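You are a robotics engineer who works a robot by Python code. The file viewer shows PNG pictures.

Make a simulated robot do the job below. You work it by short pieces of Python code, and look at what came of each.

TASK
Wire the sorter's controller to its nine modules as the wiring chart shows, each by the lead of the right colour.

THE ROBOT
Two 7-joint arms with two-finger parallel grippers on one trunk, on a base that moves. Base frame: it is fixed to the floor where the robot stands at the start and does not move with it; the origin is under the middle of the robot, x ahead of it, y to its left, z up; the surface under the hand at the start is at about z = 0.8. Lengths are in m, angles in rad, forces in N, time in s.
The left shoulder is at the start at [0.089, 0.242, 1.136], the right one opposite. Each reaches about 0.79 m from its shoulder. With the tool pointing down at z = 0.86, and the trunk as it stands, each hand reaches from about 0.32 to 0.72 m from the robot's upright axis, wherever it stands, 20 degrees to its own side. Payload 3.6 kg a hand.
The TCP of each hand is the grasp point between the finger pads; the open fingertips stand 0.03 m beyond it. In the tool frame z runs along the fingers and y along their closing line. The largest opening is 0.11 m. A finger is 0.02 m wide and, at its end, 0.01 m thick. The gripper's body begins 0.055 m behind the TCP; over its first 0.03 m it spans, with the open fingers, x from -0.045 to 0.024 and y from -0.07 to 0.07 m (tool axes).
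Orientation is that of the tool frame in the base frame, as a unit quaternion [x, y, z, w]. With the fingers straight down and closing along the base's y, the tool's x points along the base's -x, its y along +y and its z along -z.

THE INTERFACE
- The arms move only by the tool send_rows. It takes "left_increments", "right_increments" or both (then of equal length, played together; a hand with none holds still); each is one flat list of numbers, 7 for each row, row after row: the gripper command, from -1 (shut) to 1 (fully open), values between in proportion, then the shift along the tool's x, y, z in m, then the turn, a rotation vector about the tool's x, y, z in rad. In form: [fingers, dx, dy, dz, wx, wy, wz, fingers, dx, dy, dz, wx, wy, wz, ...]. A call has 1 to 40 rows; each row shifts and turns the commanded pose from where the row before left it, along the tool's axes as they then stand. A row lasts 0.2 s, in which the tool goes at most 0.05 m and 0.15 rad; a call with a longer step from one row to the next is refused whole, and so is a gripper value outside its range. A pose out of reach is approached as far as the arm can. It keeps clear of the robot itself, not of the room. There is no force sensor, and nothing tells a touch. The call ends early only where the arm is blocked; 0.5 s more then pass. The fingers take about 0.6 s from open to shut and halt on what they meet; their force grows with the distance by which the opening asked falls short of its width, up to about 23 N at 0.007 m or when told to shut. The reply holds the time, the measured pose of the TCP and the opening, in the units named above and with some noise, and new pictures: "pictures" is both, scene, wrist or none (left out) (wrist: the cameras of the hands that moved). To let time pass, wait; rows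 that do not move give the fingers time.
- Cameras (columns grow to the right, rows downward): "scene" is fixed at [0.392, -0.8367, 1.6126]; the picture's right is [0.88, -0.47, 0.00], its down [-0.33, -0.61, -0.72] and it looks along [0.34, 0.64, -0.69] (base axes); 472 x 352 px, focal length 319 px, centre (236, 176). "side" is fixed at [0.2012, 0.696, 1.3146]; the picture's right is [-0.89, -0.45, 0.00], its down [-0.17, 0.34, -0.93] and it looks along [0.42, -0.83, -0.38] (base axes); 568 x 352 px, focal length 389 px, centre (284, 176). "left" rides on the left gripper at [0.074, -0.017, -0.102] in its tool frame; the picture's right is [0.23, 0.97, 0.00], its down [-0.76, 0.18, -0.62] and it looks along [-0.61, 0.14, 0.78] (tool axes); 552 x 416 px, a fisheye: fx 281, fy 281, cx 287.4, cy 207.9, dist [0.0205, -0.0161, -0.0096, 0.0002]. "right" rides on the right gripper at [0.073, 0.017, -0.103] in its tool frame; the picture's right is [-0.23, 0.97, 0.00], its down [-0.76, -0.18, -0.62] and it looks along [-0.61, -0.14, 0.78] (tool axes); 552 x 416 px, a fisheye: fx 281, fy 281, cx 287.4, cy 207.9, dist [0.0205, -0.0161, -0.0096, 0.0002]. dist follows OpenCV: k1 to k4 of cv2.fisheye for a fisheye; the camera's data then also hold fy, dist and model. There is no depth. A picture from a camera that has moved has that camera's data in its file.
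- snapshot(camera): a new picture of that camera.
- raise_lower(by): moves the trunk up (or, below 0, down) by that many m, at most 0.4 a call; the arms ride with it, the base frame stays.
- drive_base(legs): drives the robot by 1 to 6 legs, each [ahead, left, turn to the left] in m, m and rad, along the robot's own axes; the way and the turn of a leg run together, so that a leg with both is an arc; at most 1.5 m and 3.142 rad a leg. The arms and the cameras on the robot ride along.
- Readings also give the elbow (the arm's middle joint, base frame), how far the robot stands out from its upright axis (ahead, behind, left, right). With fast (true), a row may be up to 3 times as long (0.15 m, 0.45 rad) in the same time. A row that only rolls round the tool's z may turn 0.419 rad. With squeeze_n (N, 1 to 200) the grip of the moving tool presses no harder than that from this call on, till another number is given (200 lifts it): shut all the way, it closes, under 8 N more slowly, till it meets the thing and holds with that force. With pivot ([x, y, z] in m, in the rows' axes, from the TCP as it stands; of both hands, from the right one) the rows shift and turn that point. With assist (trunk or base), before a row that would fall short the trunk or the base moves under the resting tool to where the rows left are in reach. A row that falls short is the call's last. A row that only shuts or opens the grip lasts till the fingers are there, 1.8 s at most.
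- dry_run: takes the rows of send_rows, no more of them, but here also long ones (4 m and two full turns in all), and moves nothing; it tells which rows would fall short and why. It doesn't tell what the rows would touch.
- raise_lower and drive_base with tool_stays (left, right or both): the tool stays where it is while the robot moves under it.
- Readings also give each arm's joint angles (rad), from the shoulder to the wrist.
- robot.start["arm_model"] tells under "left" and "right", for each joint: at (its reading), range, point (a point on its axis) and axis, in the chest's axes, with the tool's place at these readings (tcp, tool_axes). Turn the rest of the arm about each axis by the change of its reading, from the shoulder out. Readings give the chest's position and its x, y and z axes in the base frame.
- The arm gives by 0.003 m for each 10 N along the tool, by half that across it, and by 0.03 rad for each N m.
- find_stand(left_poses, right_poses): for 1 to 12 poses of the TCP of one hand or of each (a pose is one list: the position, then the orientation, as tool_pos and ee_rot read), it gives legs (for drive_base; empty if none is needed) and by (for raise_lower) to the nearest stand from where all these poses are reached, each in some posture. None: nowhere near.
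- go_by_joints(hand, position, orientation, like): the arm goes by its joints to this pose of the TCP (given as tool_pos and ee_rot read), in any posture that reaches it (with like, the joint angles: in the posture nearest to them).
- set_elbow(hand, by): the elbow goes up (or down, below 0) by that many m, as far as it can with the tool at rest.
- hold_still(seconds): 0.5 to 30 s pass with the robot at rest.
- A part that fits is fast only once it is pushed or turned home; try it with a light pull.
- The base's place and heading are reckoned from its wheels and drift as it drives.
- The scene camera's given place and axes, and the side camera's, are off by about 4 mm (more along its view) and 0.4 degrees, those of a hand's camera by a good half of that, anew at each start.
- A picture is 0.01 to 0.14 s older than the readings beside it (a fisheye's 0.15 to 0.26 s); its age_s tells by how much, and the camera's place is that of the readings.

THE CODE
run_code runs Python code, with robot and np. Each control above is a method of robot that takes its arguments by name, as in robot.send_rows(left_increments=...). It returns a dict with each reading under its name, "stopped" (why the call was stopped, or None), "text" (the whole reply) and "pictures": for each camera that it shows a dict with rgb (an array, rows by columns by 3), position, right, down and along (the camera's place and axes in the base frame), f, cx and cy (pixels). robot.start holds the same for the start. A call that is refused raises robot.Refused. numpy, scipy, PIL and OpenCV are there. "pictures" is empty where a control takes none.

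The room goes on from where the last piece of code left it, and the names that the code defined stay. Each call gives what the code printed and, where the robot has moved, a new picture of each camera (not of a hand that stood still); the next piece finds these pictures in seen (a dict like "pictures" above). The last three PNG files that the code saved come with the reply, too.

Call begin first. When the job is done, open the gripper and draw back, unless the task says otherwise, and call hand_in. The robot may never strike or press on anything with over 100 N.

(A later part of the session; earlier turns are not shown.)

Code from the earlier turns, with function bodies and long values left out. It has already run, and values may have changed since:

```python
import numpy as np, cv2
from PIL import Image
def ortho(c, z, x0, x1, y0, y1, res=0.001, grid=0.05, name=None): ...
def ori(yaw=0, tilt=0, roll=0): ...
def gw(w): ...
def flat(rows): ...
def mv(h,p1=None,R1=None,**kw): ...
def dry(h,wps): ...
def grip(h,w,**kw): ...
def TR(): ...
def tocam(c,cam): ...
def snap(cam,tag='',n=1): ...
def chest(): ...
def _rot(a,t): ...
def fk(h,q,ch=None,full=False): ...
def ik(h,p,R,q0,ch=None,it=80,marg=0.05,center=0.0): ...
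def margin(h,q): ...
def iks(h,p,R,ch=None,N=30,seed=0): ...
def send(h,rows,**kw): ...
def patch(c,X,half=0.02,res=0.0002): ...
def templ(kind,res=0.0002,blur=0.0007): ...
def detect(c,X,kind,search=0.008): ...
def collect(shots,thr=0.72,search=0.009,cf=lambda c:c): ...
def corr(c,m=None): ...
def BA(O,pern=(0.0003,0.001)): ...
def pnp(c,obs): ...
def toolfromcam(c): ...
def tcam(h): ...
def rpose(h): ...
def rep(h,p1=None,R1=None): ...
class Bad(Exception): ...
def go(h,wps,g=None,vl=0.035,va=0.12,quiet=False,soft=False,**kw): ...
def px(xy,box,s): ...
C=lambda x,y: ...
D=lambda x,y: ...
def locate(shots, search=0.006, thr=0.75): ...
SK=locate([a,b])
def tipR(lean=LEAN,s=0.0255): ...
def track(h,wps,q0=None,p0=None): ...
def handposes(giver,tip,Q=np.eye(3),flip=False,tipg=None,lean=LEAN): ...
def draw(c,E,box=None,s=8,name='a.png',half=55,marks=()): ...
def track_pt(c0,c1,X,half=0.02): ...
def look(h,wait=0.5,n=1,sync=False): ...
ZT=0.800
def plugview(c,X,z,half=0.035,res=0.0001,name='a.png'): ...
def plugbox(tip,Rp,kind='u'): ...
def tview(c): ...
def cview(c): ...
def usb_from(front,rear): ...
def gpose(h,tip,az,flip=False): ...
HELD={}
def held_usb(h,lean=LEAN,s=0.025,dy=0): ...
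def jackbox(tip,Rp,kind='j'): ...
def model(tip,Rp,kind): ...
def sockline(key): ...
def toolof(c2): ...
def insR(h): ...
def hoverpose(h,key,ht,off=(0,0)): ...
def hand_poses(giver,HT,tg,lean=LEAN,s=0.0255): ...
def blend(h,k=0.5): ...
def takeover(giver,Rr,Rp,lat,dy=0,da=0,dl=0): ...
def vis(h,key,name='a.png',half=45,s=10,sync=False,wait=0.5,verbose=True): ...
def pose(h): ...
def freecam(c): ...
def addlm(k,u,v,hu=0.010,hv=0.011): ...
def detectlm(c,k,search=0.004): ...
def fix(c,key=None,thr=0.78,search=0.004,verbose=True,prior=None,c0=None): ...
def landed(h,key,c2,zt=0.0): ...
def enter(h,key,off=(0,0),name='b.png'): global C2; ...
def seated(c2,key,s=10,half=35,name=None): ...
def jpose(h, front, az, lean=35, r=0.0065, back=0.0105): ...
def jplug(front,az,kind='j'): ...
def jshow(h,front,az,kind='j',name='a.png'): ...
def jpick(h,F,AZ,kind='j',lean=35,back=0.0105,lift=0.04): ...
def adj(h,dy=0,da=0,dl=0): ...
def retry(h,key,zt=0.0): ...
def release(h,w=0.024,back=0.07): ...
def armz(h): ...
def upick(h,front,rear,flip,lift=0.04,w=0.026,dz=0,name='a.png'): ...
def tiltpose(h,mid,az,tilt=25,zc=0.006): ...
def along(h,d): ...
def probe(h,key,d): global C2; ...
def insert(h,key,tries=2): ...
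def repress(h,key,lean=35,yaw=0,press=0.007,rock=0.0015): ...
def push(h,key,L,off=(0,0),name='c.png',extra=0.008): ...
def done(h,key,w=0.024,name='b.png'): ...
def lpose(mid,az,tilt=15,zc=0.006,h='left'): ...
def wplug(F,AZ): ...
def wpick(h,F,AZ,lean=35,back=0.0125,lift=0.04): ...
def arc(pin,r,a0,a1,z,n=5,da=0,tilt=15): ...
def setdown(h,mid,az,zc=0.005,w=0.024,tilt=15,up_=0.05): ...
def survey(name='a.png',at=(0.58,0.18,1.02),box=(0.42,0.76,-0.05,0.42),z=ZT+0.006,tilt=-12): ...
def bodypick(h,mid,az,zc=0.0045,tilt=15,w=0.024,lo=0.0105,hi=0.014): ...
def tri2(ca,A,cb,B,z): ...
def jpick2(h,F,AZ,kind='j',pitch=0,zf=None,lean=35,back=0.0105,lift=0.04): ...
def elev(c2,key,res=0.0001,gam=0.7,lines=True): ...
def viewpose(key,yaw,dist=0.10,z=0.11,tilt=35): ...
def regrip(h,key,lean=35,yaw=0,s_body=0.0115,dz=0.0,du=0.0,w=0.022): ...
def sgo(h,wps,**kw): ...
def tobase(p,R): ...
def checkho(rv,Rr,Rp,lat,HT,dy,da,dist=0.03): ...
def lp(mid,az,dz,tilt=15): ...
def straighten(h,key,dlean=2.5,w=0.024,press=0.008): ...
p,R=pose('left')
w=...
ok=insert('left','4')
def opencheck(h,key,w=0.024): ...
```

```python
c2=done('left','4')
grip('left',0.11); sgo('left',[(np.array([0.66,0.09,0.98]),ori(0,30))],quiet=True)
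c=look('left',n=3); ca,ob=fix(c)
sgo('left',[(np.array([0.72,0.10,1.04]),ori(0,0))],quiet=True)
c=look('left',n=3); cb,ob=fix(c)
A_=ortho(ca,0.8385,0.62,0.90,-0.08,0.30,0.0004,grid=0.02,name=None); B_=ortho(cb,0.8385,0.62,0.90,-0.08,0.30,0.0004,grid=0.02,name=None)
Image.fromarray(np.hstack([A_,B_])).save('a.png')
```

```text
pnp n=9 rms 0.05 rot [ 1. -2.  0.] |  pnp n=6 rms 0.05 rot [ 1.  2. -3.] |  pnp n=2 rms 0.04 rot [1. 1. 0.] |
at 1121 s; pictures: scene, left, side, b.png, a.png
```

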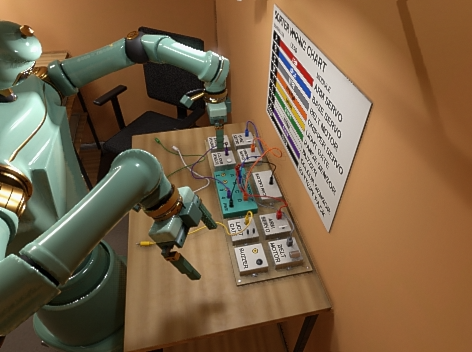

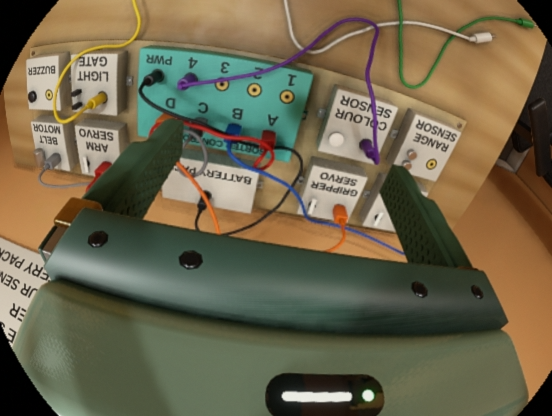

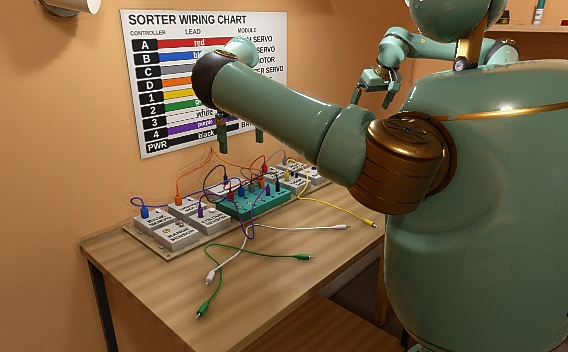

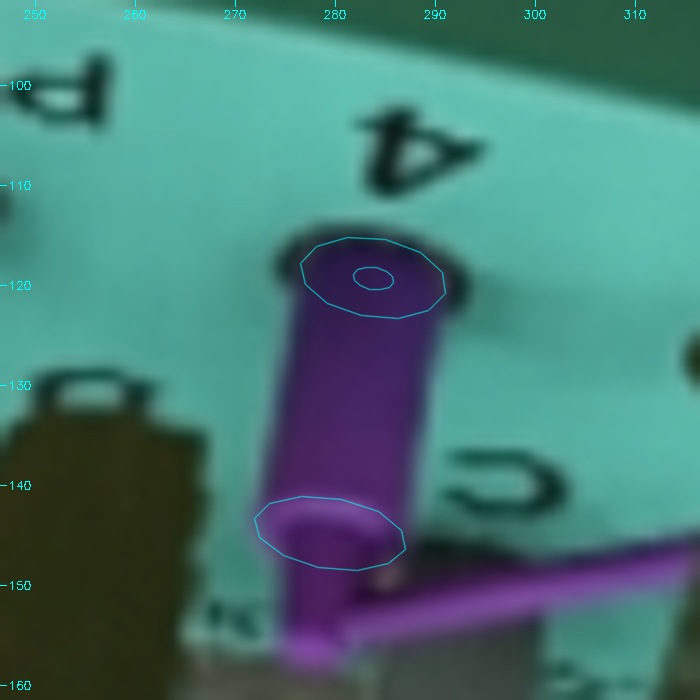

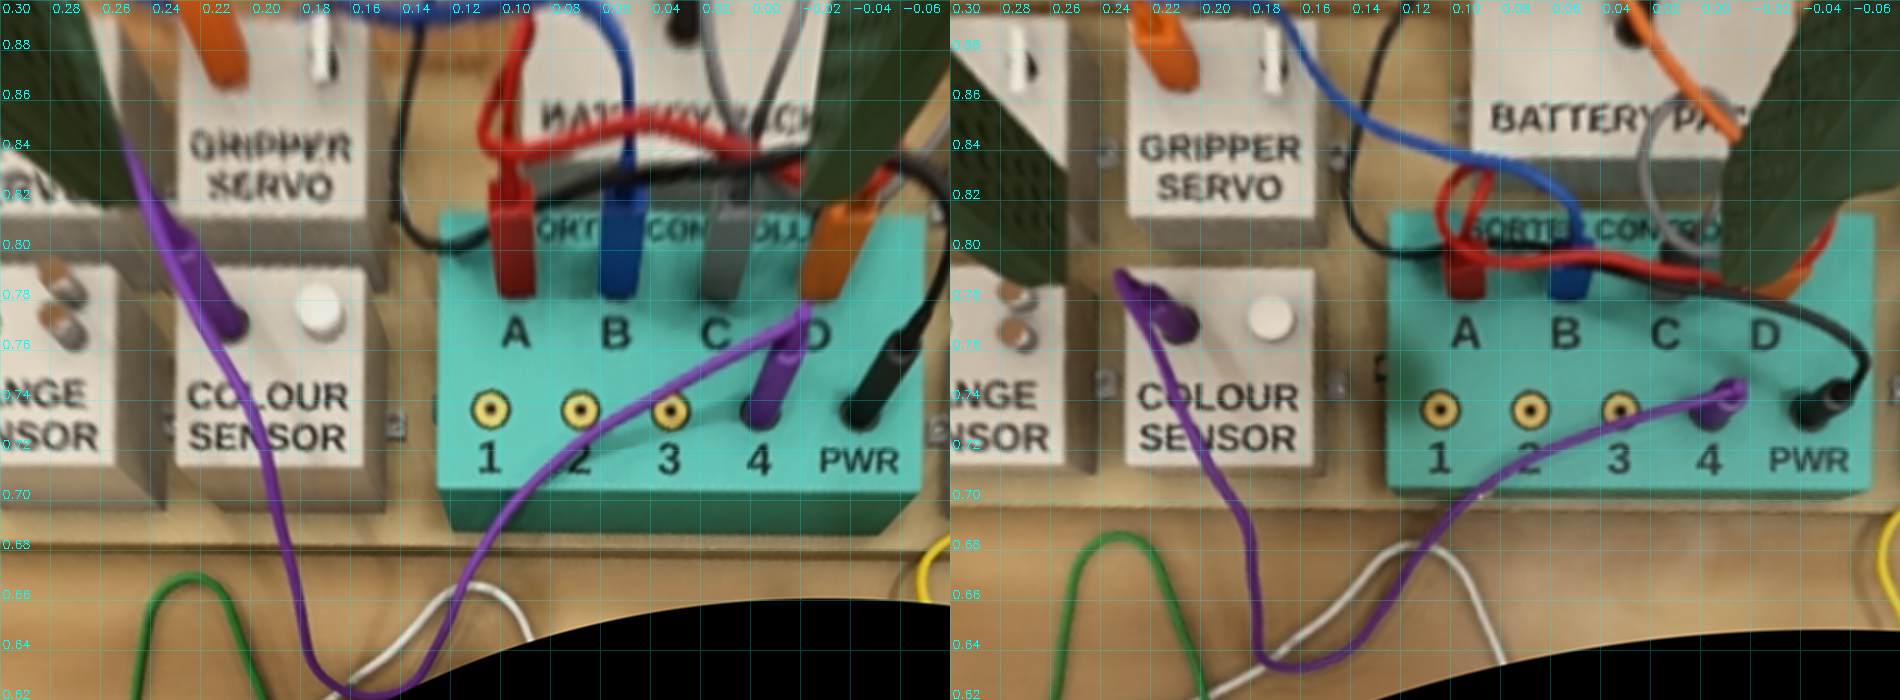

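```python
F=(0.4755,0.1255); AZ=212
p,R=jpose('left',F,AZ,r=0.00625)
w=[(np.array([0.57,0.15,0.98]),ori(15,-25)),(p+[0,0,0.06],ori(30,-45)),(p+[0,0,0.03],R)]
print(dry('left',w+[(p,R)])[:300])
grip('left',0.034); sgo('left',w); blend('left',0.8); go('left',[w[-1]],quiet=True)
c=jshow('left',F,AZ,'j')
```

```text
every row is in reach
left p=[0.5012 0.1428 0.8557] w=0.0337 q=[ 1.57  0.65 -1.86  1.66  2.84 -1.55  1.74] err mm=[-2.8  0.8 -0.9] deg=[-0.2  0.3  0. ]
  blend left [-4.3  0.4 -0.4] [-2.   1.3  0.9]
at 1126 s; pictures: scene, left, side, a.png
```

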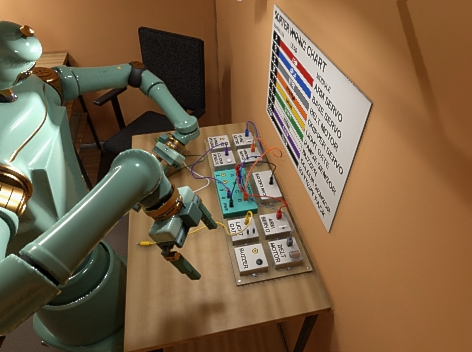

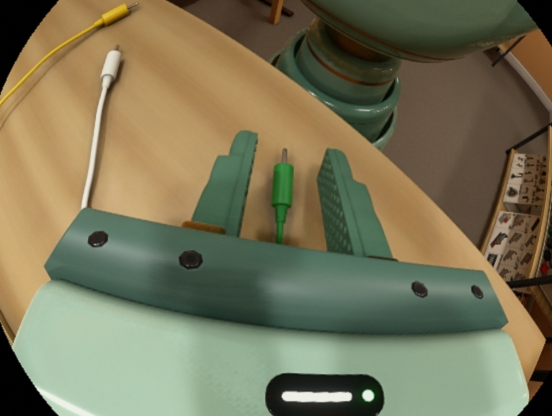

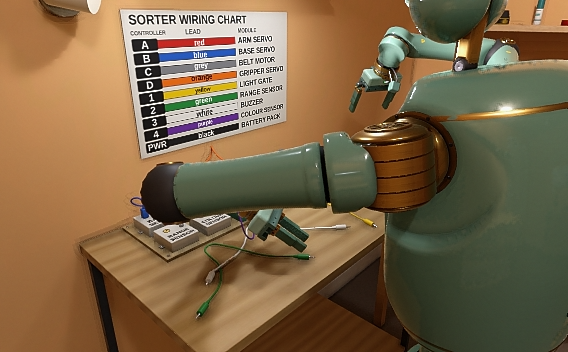

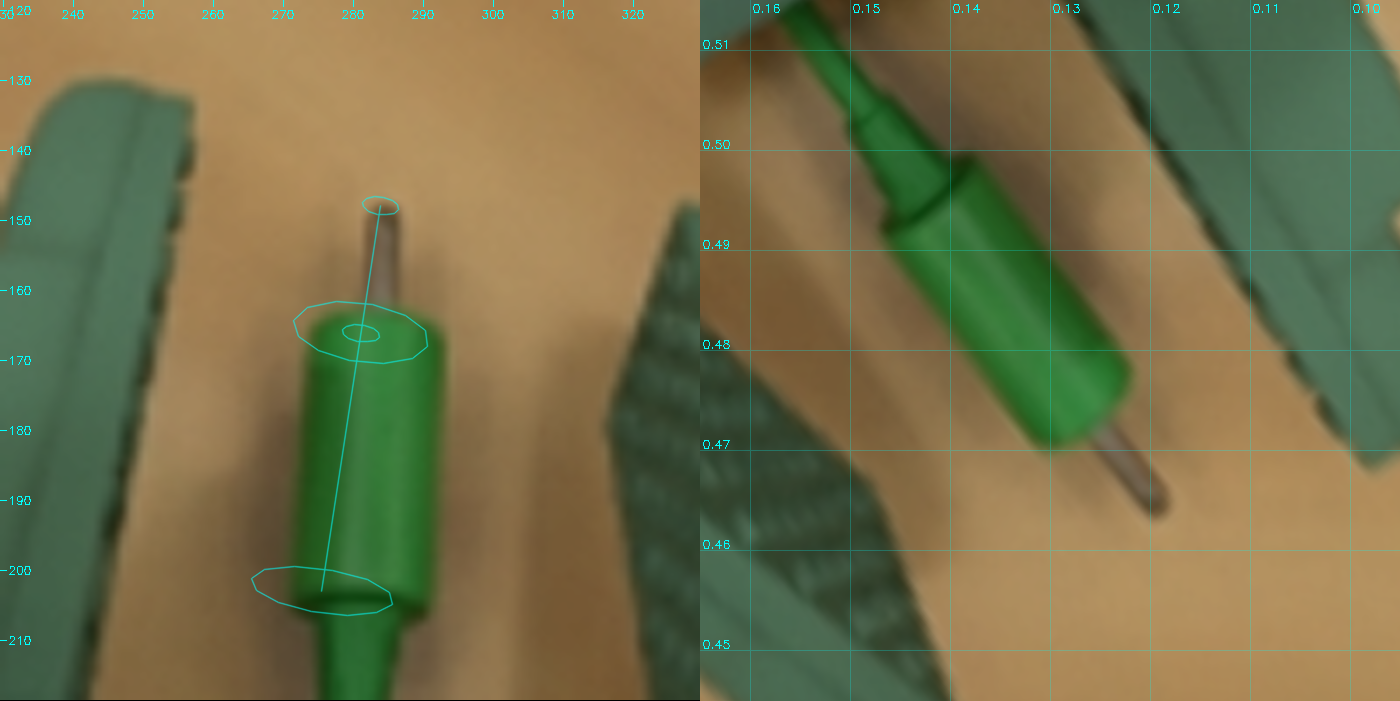

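```python
grip('left',0.026)
c=jpick2('left',(0.475,0.1273),217,'j',back=0.0115)
```

```text
at pick [ 0.6  1.2 -0.3] [-0.3  0.3 -0.4]
width 0.0115
[0.0105 0.0012 0.0505] 0.0114
at 1132 s; pictures: scene, left, side, a.png
```

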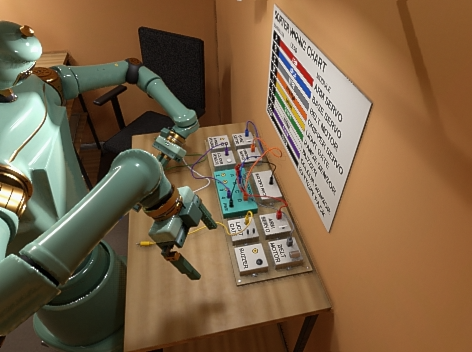

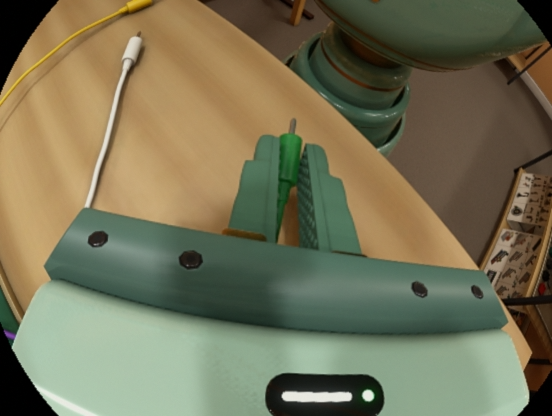

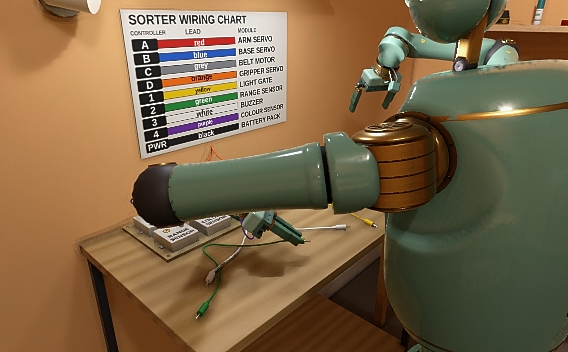

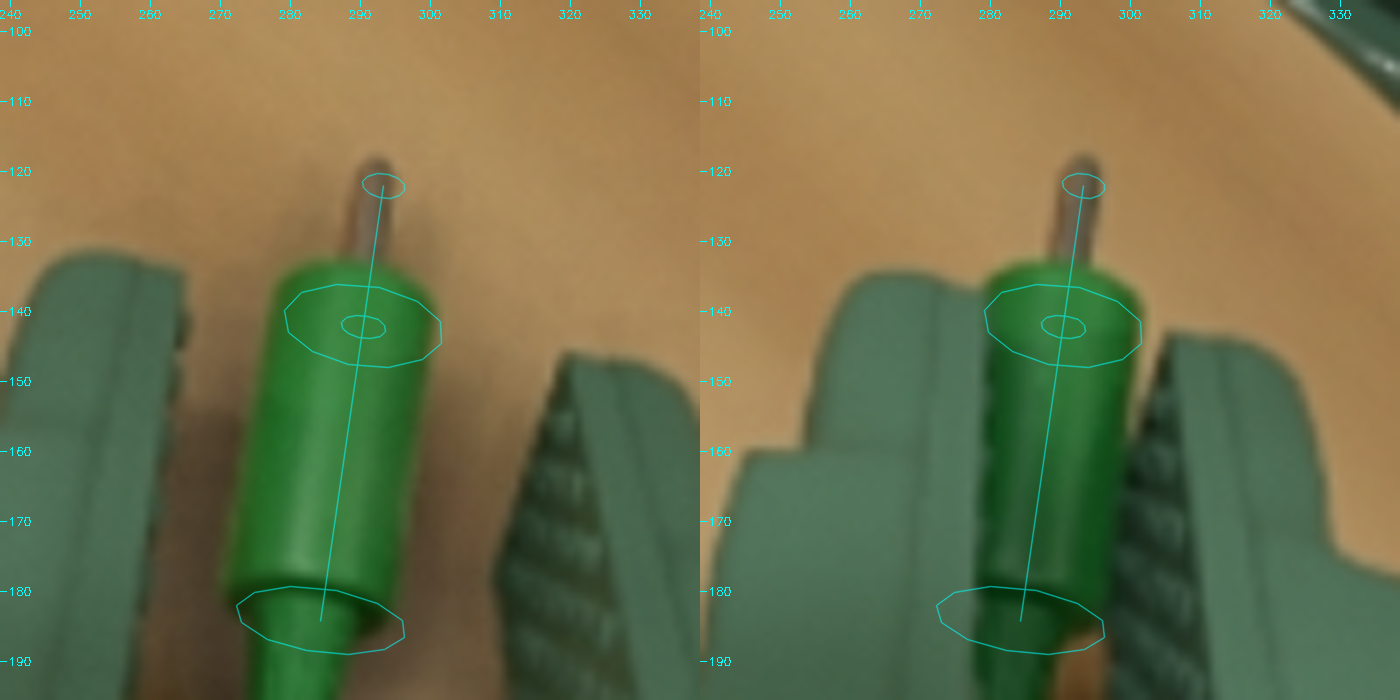

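```python
adj('left',dy=-0.0001,da=0.0018); along('left',-0.0015); HELD['left']['lean']=37
p,R=pose('left')
w=[(p+[0.02,0.03,0.07],ori(30,-30)),(np.array([0.61,0.26,1.0]),ori(10,15)),hoverpose('left','range',0.10,(-0.02,0)),hoverpose('left','range',0.025)]
print(dry('left',w+[hoverpose('left','range',-0.022)])[:300])
sgo('left',w,vl=0.025)
d,c2=vis('left','range',half=60,s=8,sync=True)
```

```text
every row is in reach
left p=[0.7503 0.3058 0.9099] w=0.0114 q=[ 1.67  0.92 -1.68  1.8   1.24 -1.22  1.43] err mm=[-0.  -1.9 -1.1] deg=[-0.1  0.   0.3]
  pnp n=5 rms 0.06 rot [ 3.  2. -1.] | tip [ 1.4 -1.2 24.6] cmd [ 0.  0. 25.] read [-0.8 -2.4 25.2] w 0.0114
at 1137 s; pictures: scene, left, side, a.png
```

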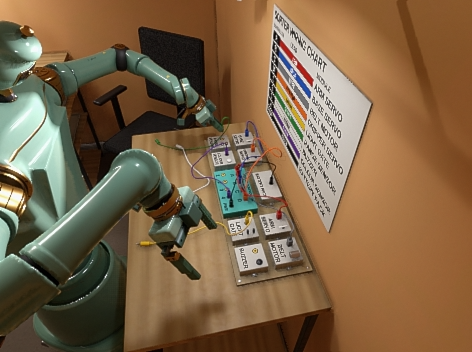

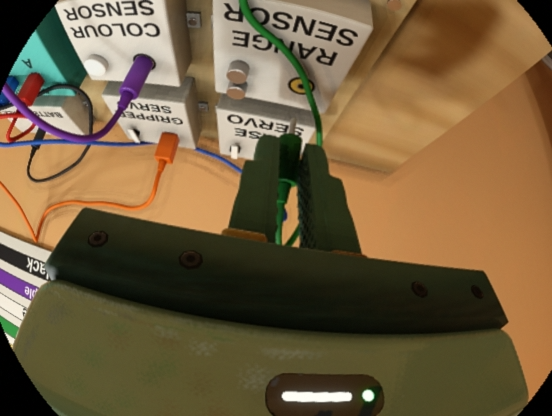

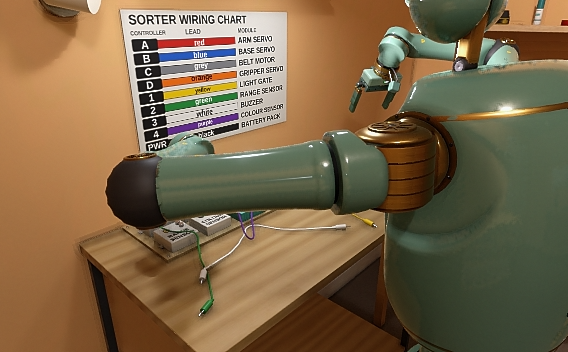

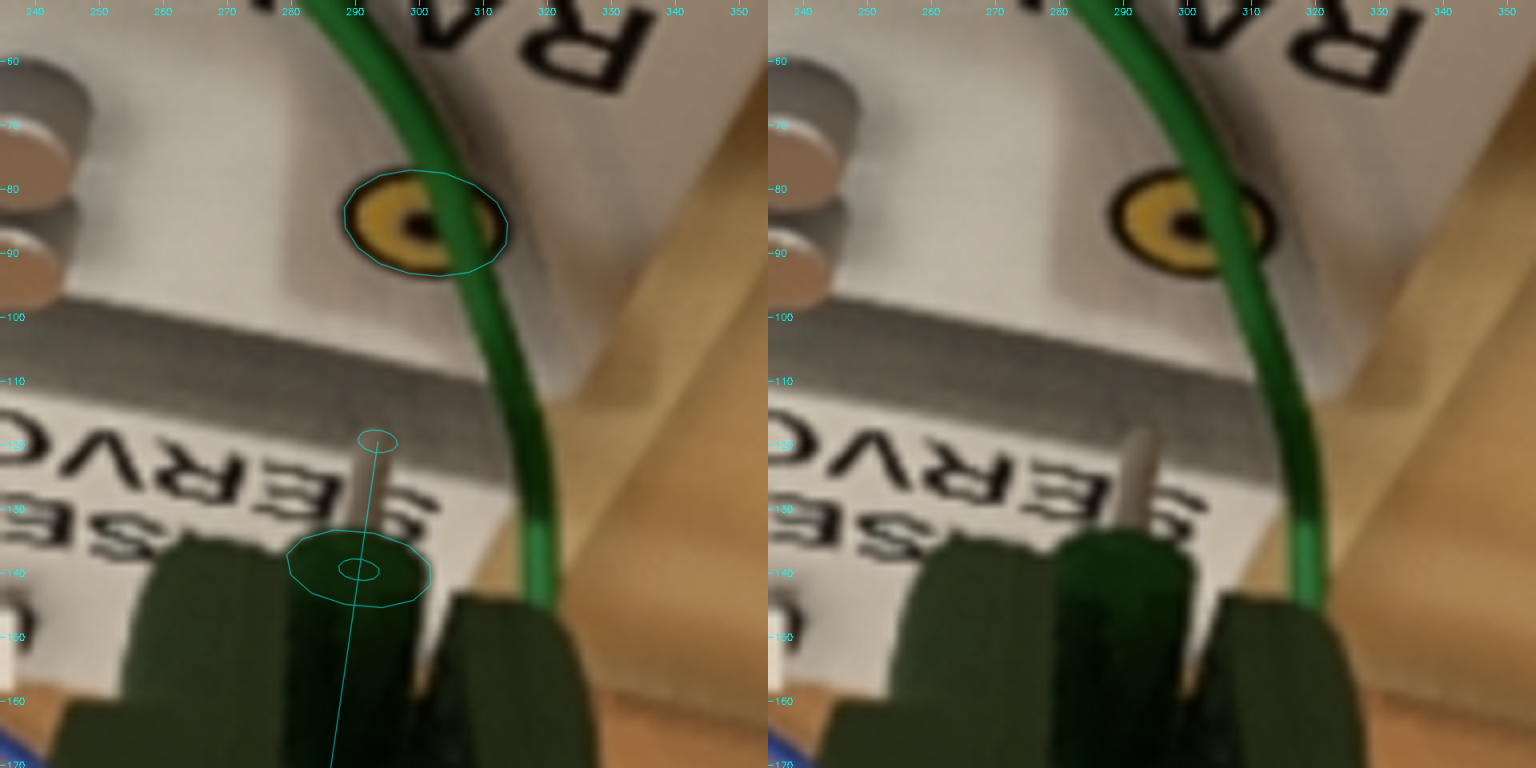

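```python
hp_=lambda z,o:hoverpose('left','range',z,o)
sgo('left',[hp_(0.02,(0,-0.007)),hp_(0.0025,(0,-0.007)),hp_(0.002,(0,0.015)),hp_(0.002,(-0.005,0.045)),hp_(0.004,(0,0.02)),hp_(0.005,(0,0))],vl=0.008)
d,c2=vis('left','range',half=60,s=8,sync=True)
```

```text
left p=[0.7492 0.3092 0.8912] w=0.0114 q=[ 1.66  0.92 -1.72  1.79  1.18 -1.17  1.45] err mm=[-1.1  1.4  0.2] deg=[-0.2 -0.4  0.2]
  pnp n=3 rms 0.02 rot [-1.  2. -3.] | tip [1.  0.8 6. ] cmd [0. 0. 5.] read [0.2 1.1 5.9] w 0.0114
at 1141 s; pictures: scene, left, side, a.png
```

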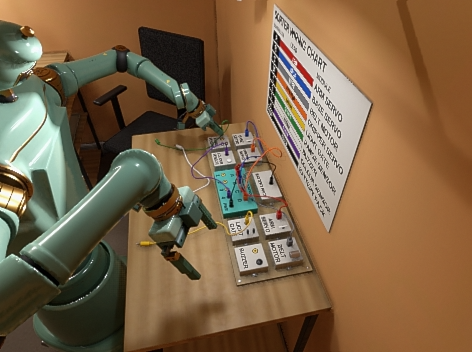

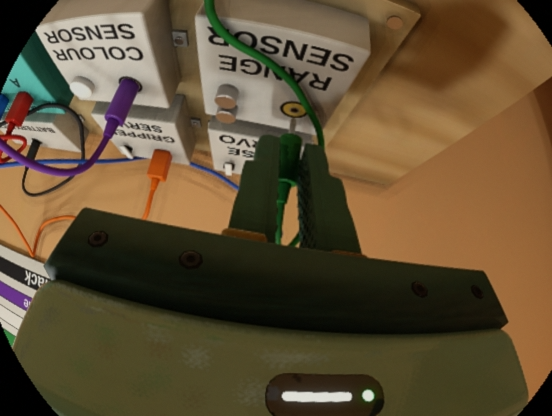

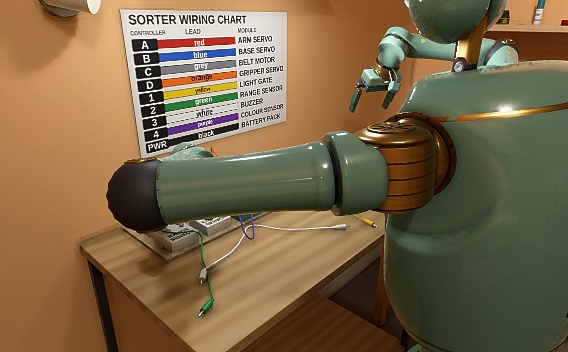

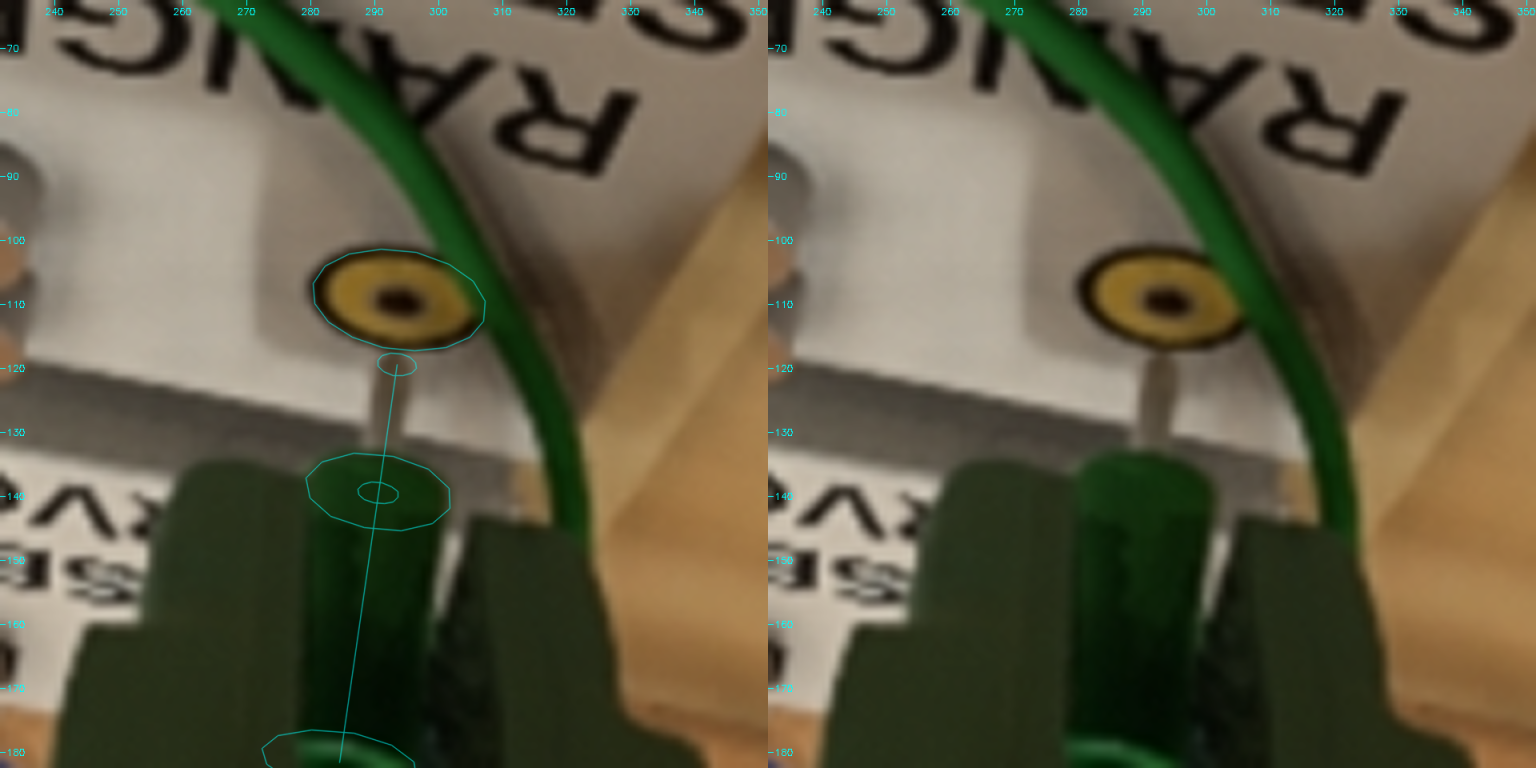

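```python
adj('left',dy=-0.0002)
def depth(h,key):
    p,R=pose(h); return (p+R@HELD[h]['tip']-SK[key])[2]
ok=insert('left','range'); print(ok)
if depth('left','range')<-0.011: opencheck('left','range')
```

```text
pnp n=6 rms 0.12 rot [-4.  0. -3.] | tip [-0.7  0.2  4.6] cmd [0. 0. 4.] read [-2.8 -0.5  4.2] w 0.0114
  pnp n=5 rms 0.03 rot [-4.  1. -3.] | tip [0.  0.3 2.3] cmd [0. 0. 3.] read [-1.5  0.5  2.2] w 0.0114
  pnp n=5 rms 0.04 rot [-5.  3.  5.] | tip [ 0.8  0.2 -3.7] cmd [ 0.   0.  -4.5] read [ 0.2  0.  -4.5] w 0.0114
  pnp n=4 rms 0.06 rot [-5.  1.  5.] | tip [ 0.9  0.1 -7.6] cmd [ 0.  0. -9.] read [-0.1  1.5 -7.6] w 0.0114
  pnp n=4 rms 0.06 rot [-11.   1.   5.] | tip [ 0.9  0.1 -9.6] cmd [  0.6   0.1 -14.5] read [-1.  -0.3 -9.8] w 0.0114
  pnp n=4 rms 0.04 rot [-11.  -6.   2.] | tip [  0.8   0.1 -13.4] cmd [  0.6   0.1 -18.5] read [ -1.3  -0.3 -12.6] w 0.0114
  pnp n=4 rms 0.05 rot [-15.  -7.   1.] | tip [  0.9   0.1 -13.4] cmd [  0.6   0.1 -21.5] read [ -0.3   1.3 -13.3] w 0.0114
  pnp n=4 rms 0.03 rot [ 1. -6.  3.] | tip [  0.8   0.1 -13.4] cmd [  0.7   0.1 -11.8] read [ -0.1   1.  -13.5] w 0.0114
  pnp n=4 rms 0.05 rot [-14.  -6.   1.] | tip [  1.1   0.1 -13.5] cmd [  0.7   0.1 -21.4] read [  0.2  -0.5 -13.6] w 0.0114
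pushed to -13.4, light pull -13.4, pressed again -13.5, corrected depth -12.8
True
  pnp n=3 rms 0.03 rot [ 0. -1.  7.] | tip [  0.8  -0.9 -15.4] cmd [  0.7   0.1 -13.9] read [ -0.8  -0.3 -15.1] w 0.0244
at 1158 s; pictures: scene, left, side, c.png, b.png
```

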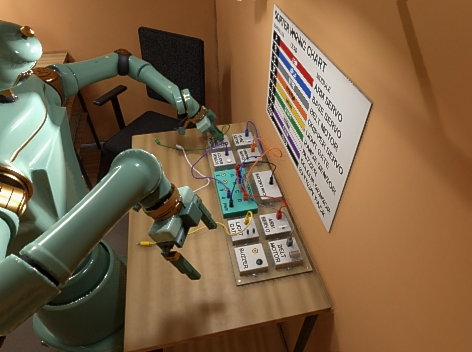

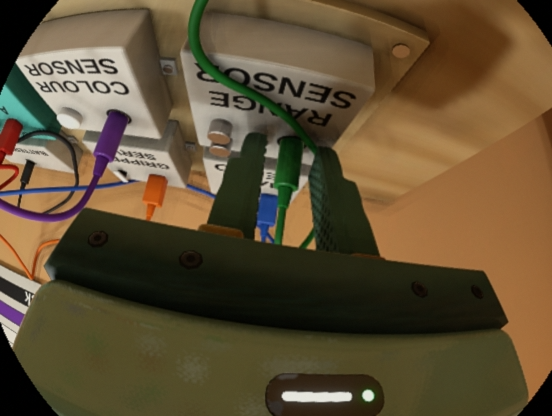

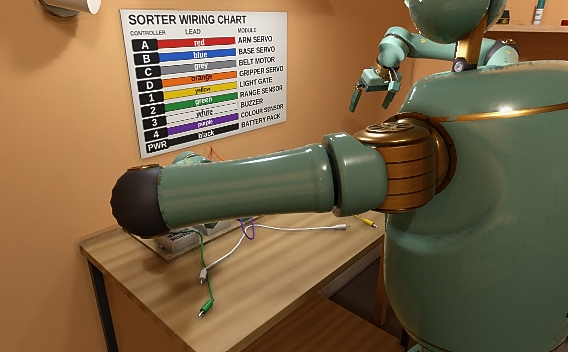

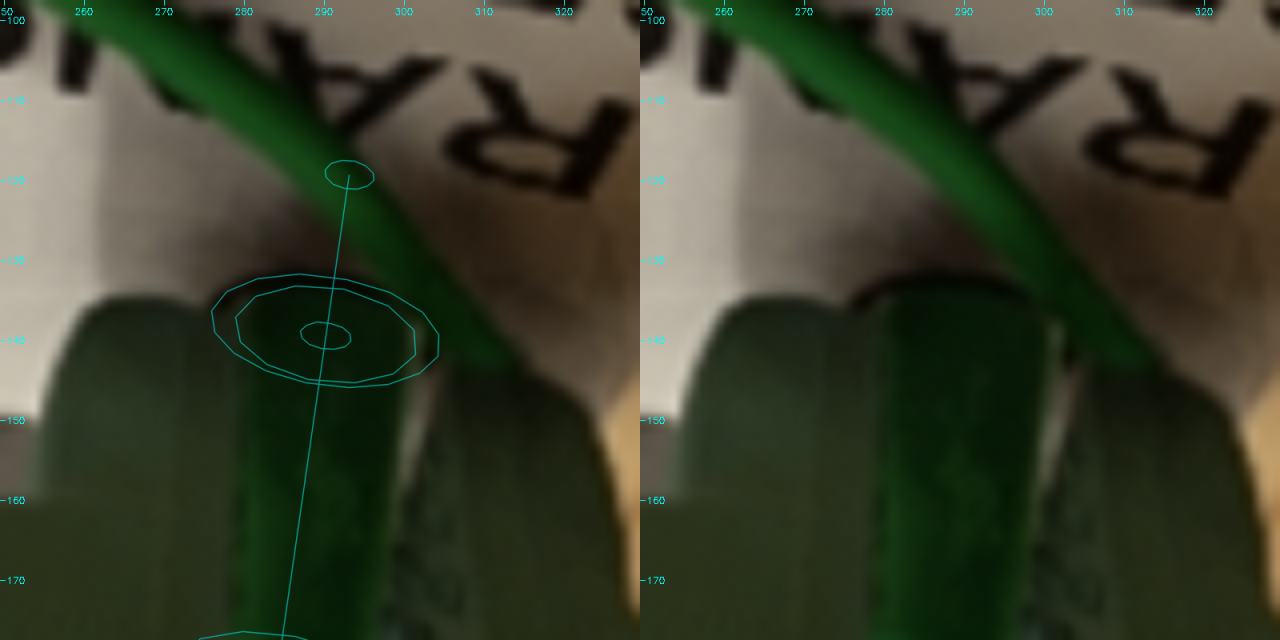

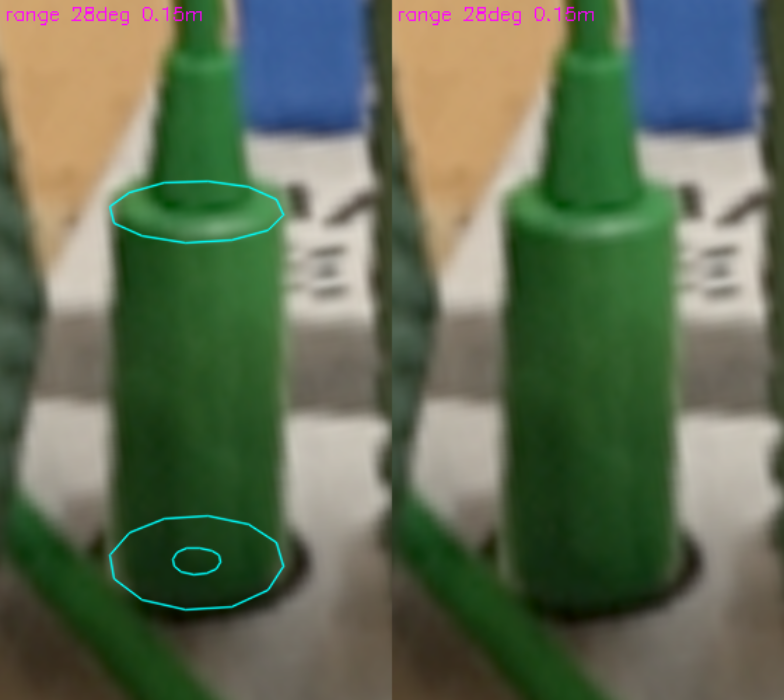

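```python
c2=done('left','range')
p,R=pose('left'); sgo('left',[(p+[-0.04,0,0.05],R)],quiet=True)
c=survey(at=(0.58,0.20,1.03),box=(0.42,0.76,-0.10,0.44))
```

```text
pnp n=4 rms 0.04 rot [-0.  1.  4.] |
at 1165 s; pictures: scene, left, side, b.png, a.png
```

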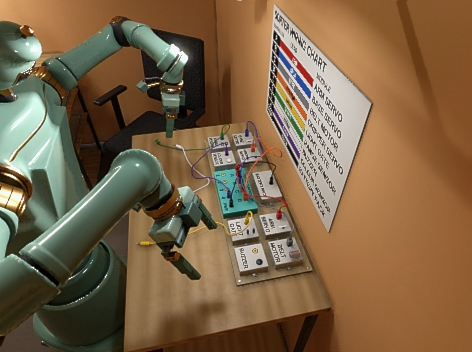

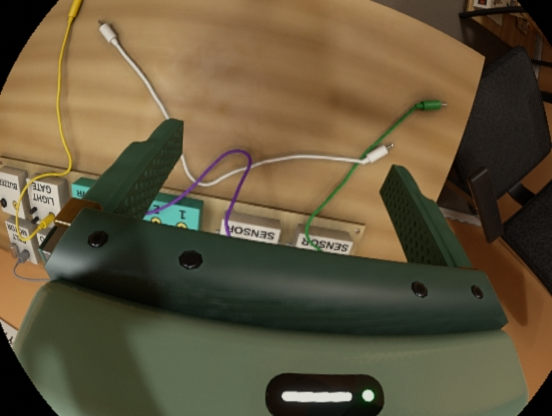

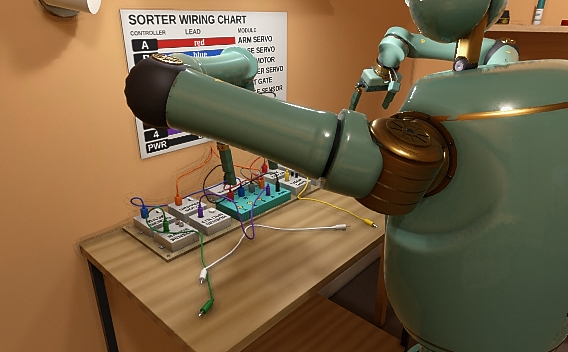

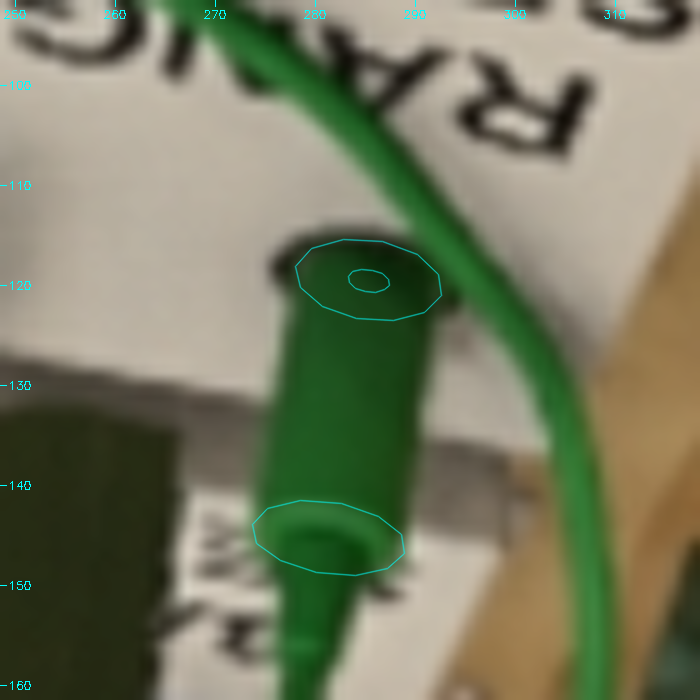

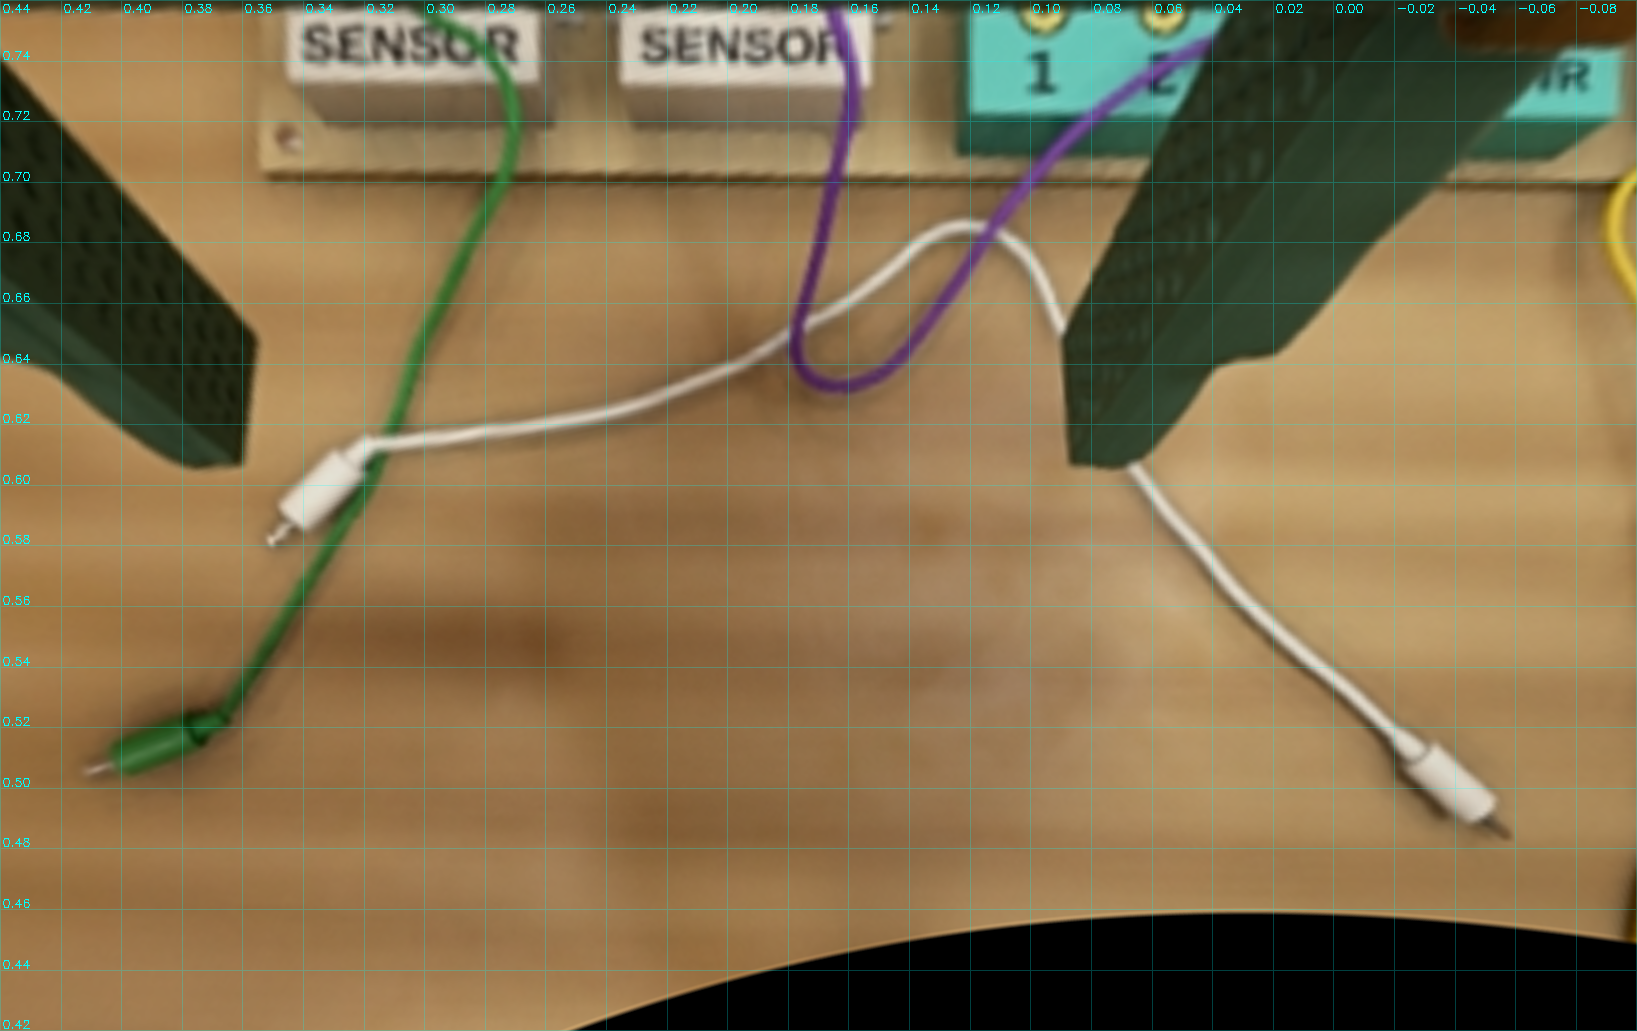

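```python
p1,R1=lpose((0.597,0.335),133,tilt=0)
grip('left',0.04)
sgo('left',[(np.array([0.59,0.3,0.95]),ori(-35,-5)),(p1+[0,0,0.04],R1)]); blend('left',0.8)
c=cview(look('left',n=2)); plugview(c,(0.60,0.33),ZT+0.0063,half=0.035)
```

```text
left p=[0.5951 0.3355 0.8789] w=0.0404 q=[ 1.56  1.08 -1.55  1.96  1.98 -1.77  0.63] err mm=[-1.   1.3  2.9] deg=[-0.   0.4  0.1]
  blend left [-2.   1.7  3.3] [0.2 6.2 2.9]
at 1169 s; pictures: scene, left, side, a.png
```

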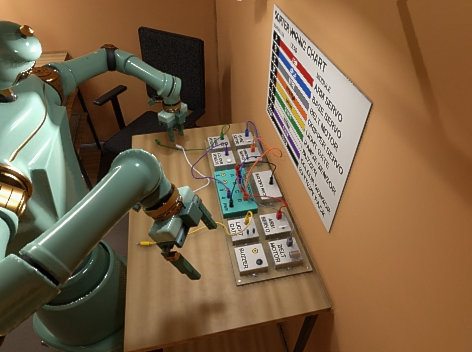

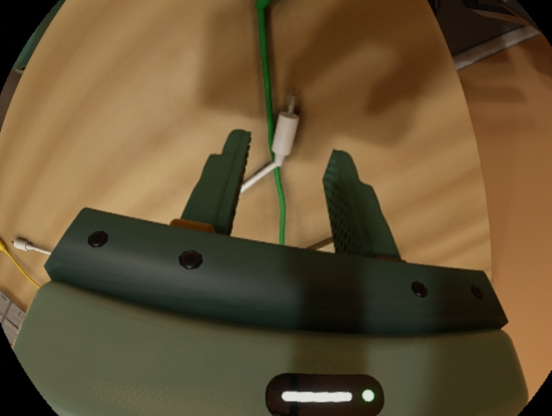

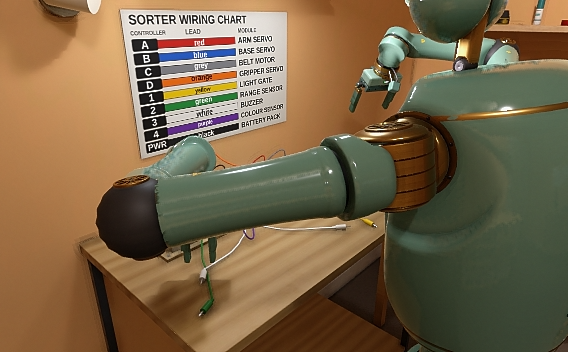

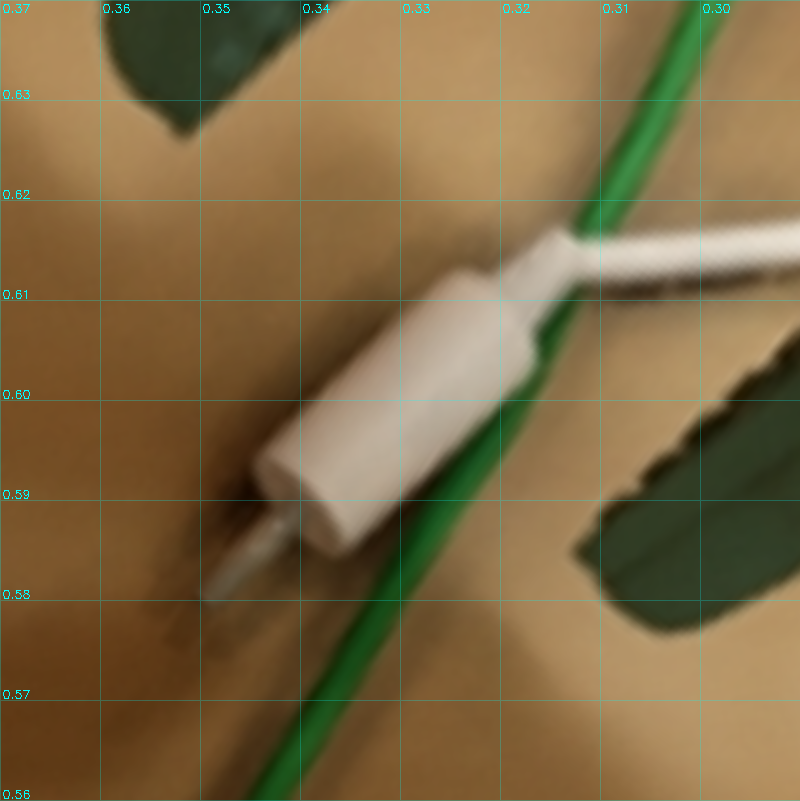

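```python
p1,R1=bodypick('left',(0.597,0.3318),134.5,zc=0.0048,tilt=0,w=0.022)
sgo('left',[(p1+[0,0,0.03],R1)],vl=0.012)
```

```text
width 0.0118
left p=[0.5971 0.3298 0.8639] w=0.0118 q=[ 1.52  1.06 -1.54  1.95  1.92 -1.74  0.65] err mm=[ 0.9 -1.1 -0.9] deg=[-0.1 -0.1 -0. ]
at 1175 s; pictures: scene, left, side
```

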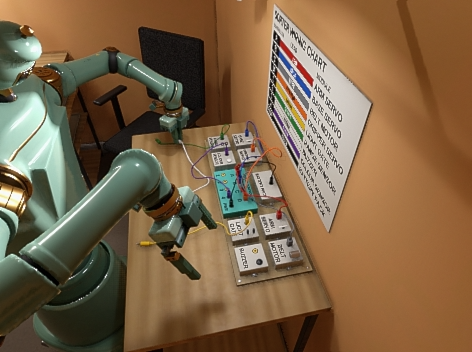

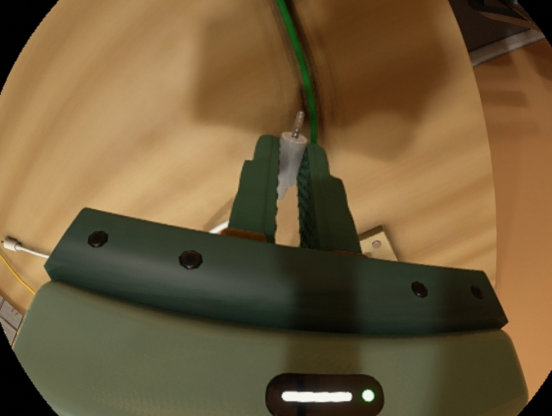

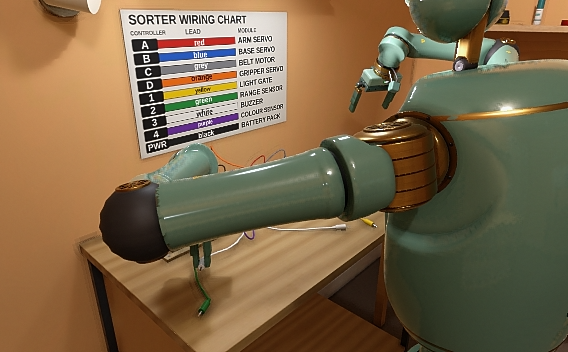

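```python
ws=[lp((0.52,0.30),140,0.025,0),lp((0.475,0.23),145,0.02,0),lp((0.485,0.18),135,0.02,0)]
sgo('left',ws,vl=0.02,quiet=True)
setdown('left',(0.49,0.175),132,zc=0.0056,tilt=0,w=0.026,up_=0.035)
sgo('left',[lp((0.53,0.18),150,0.09,10)],quiet=True)
c=survey(at=(0.57,0.16,1.03),box=(0.42,0.76,-0.12,0.42))
```

```text
blend left [ 0.3  1.5 -2.9] [-2.2 -5.8 -0.4]
at 1186 s; pictures: scene, left, side, a.png
```

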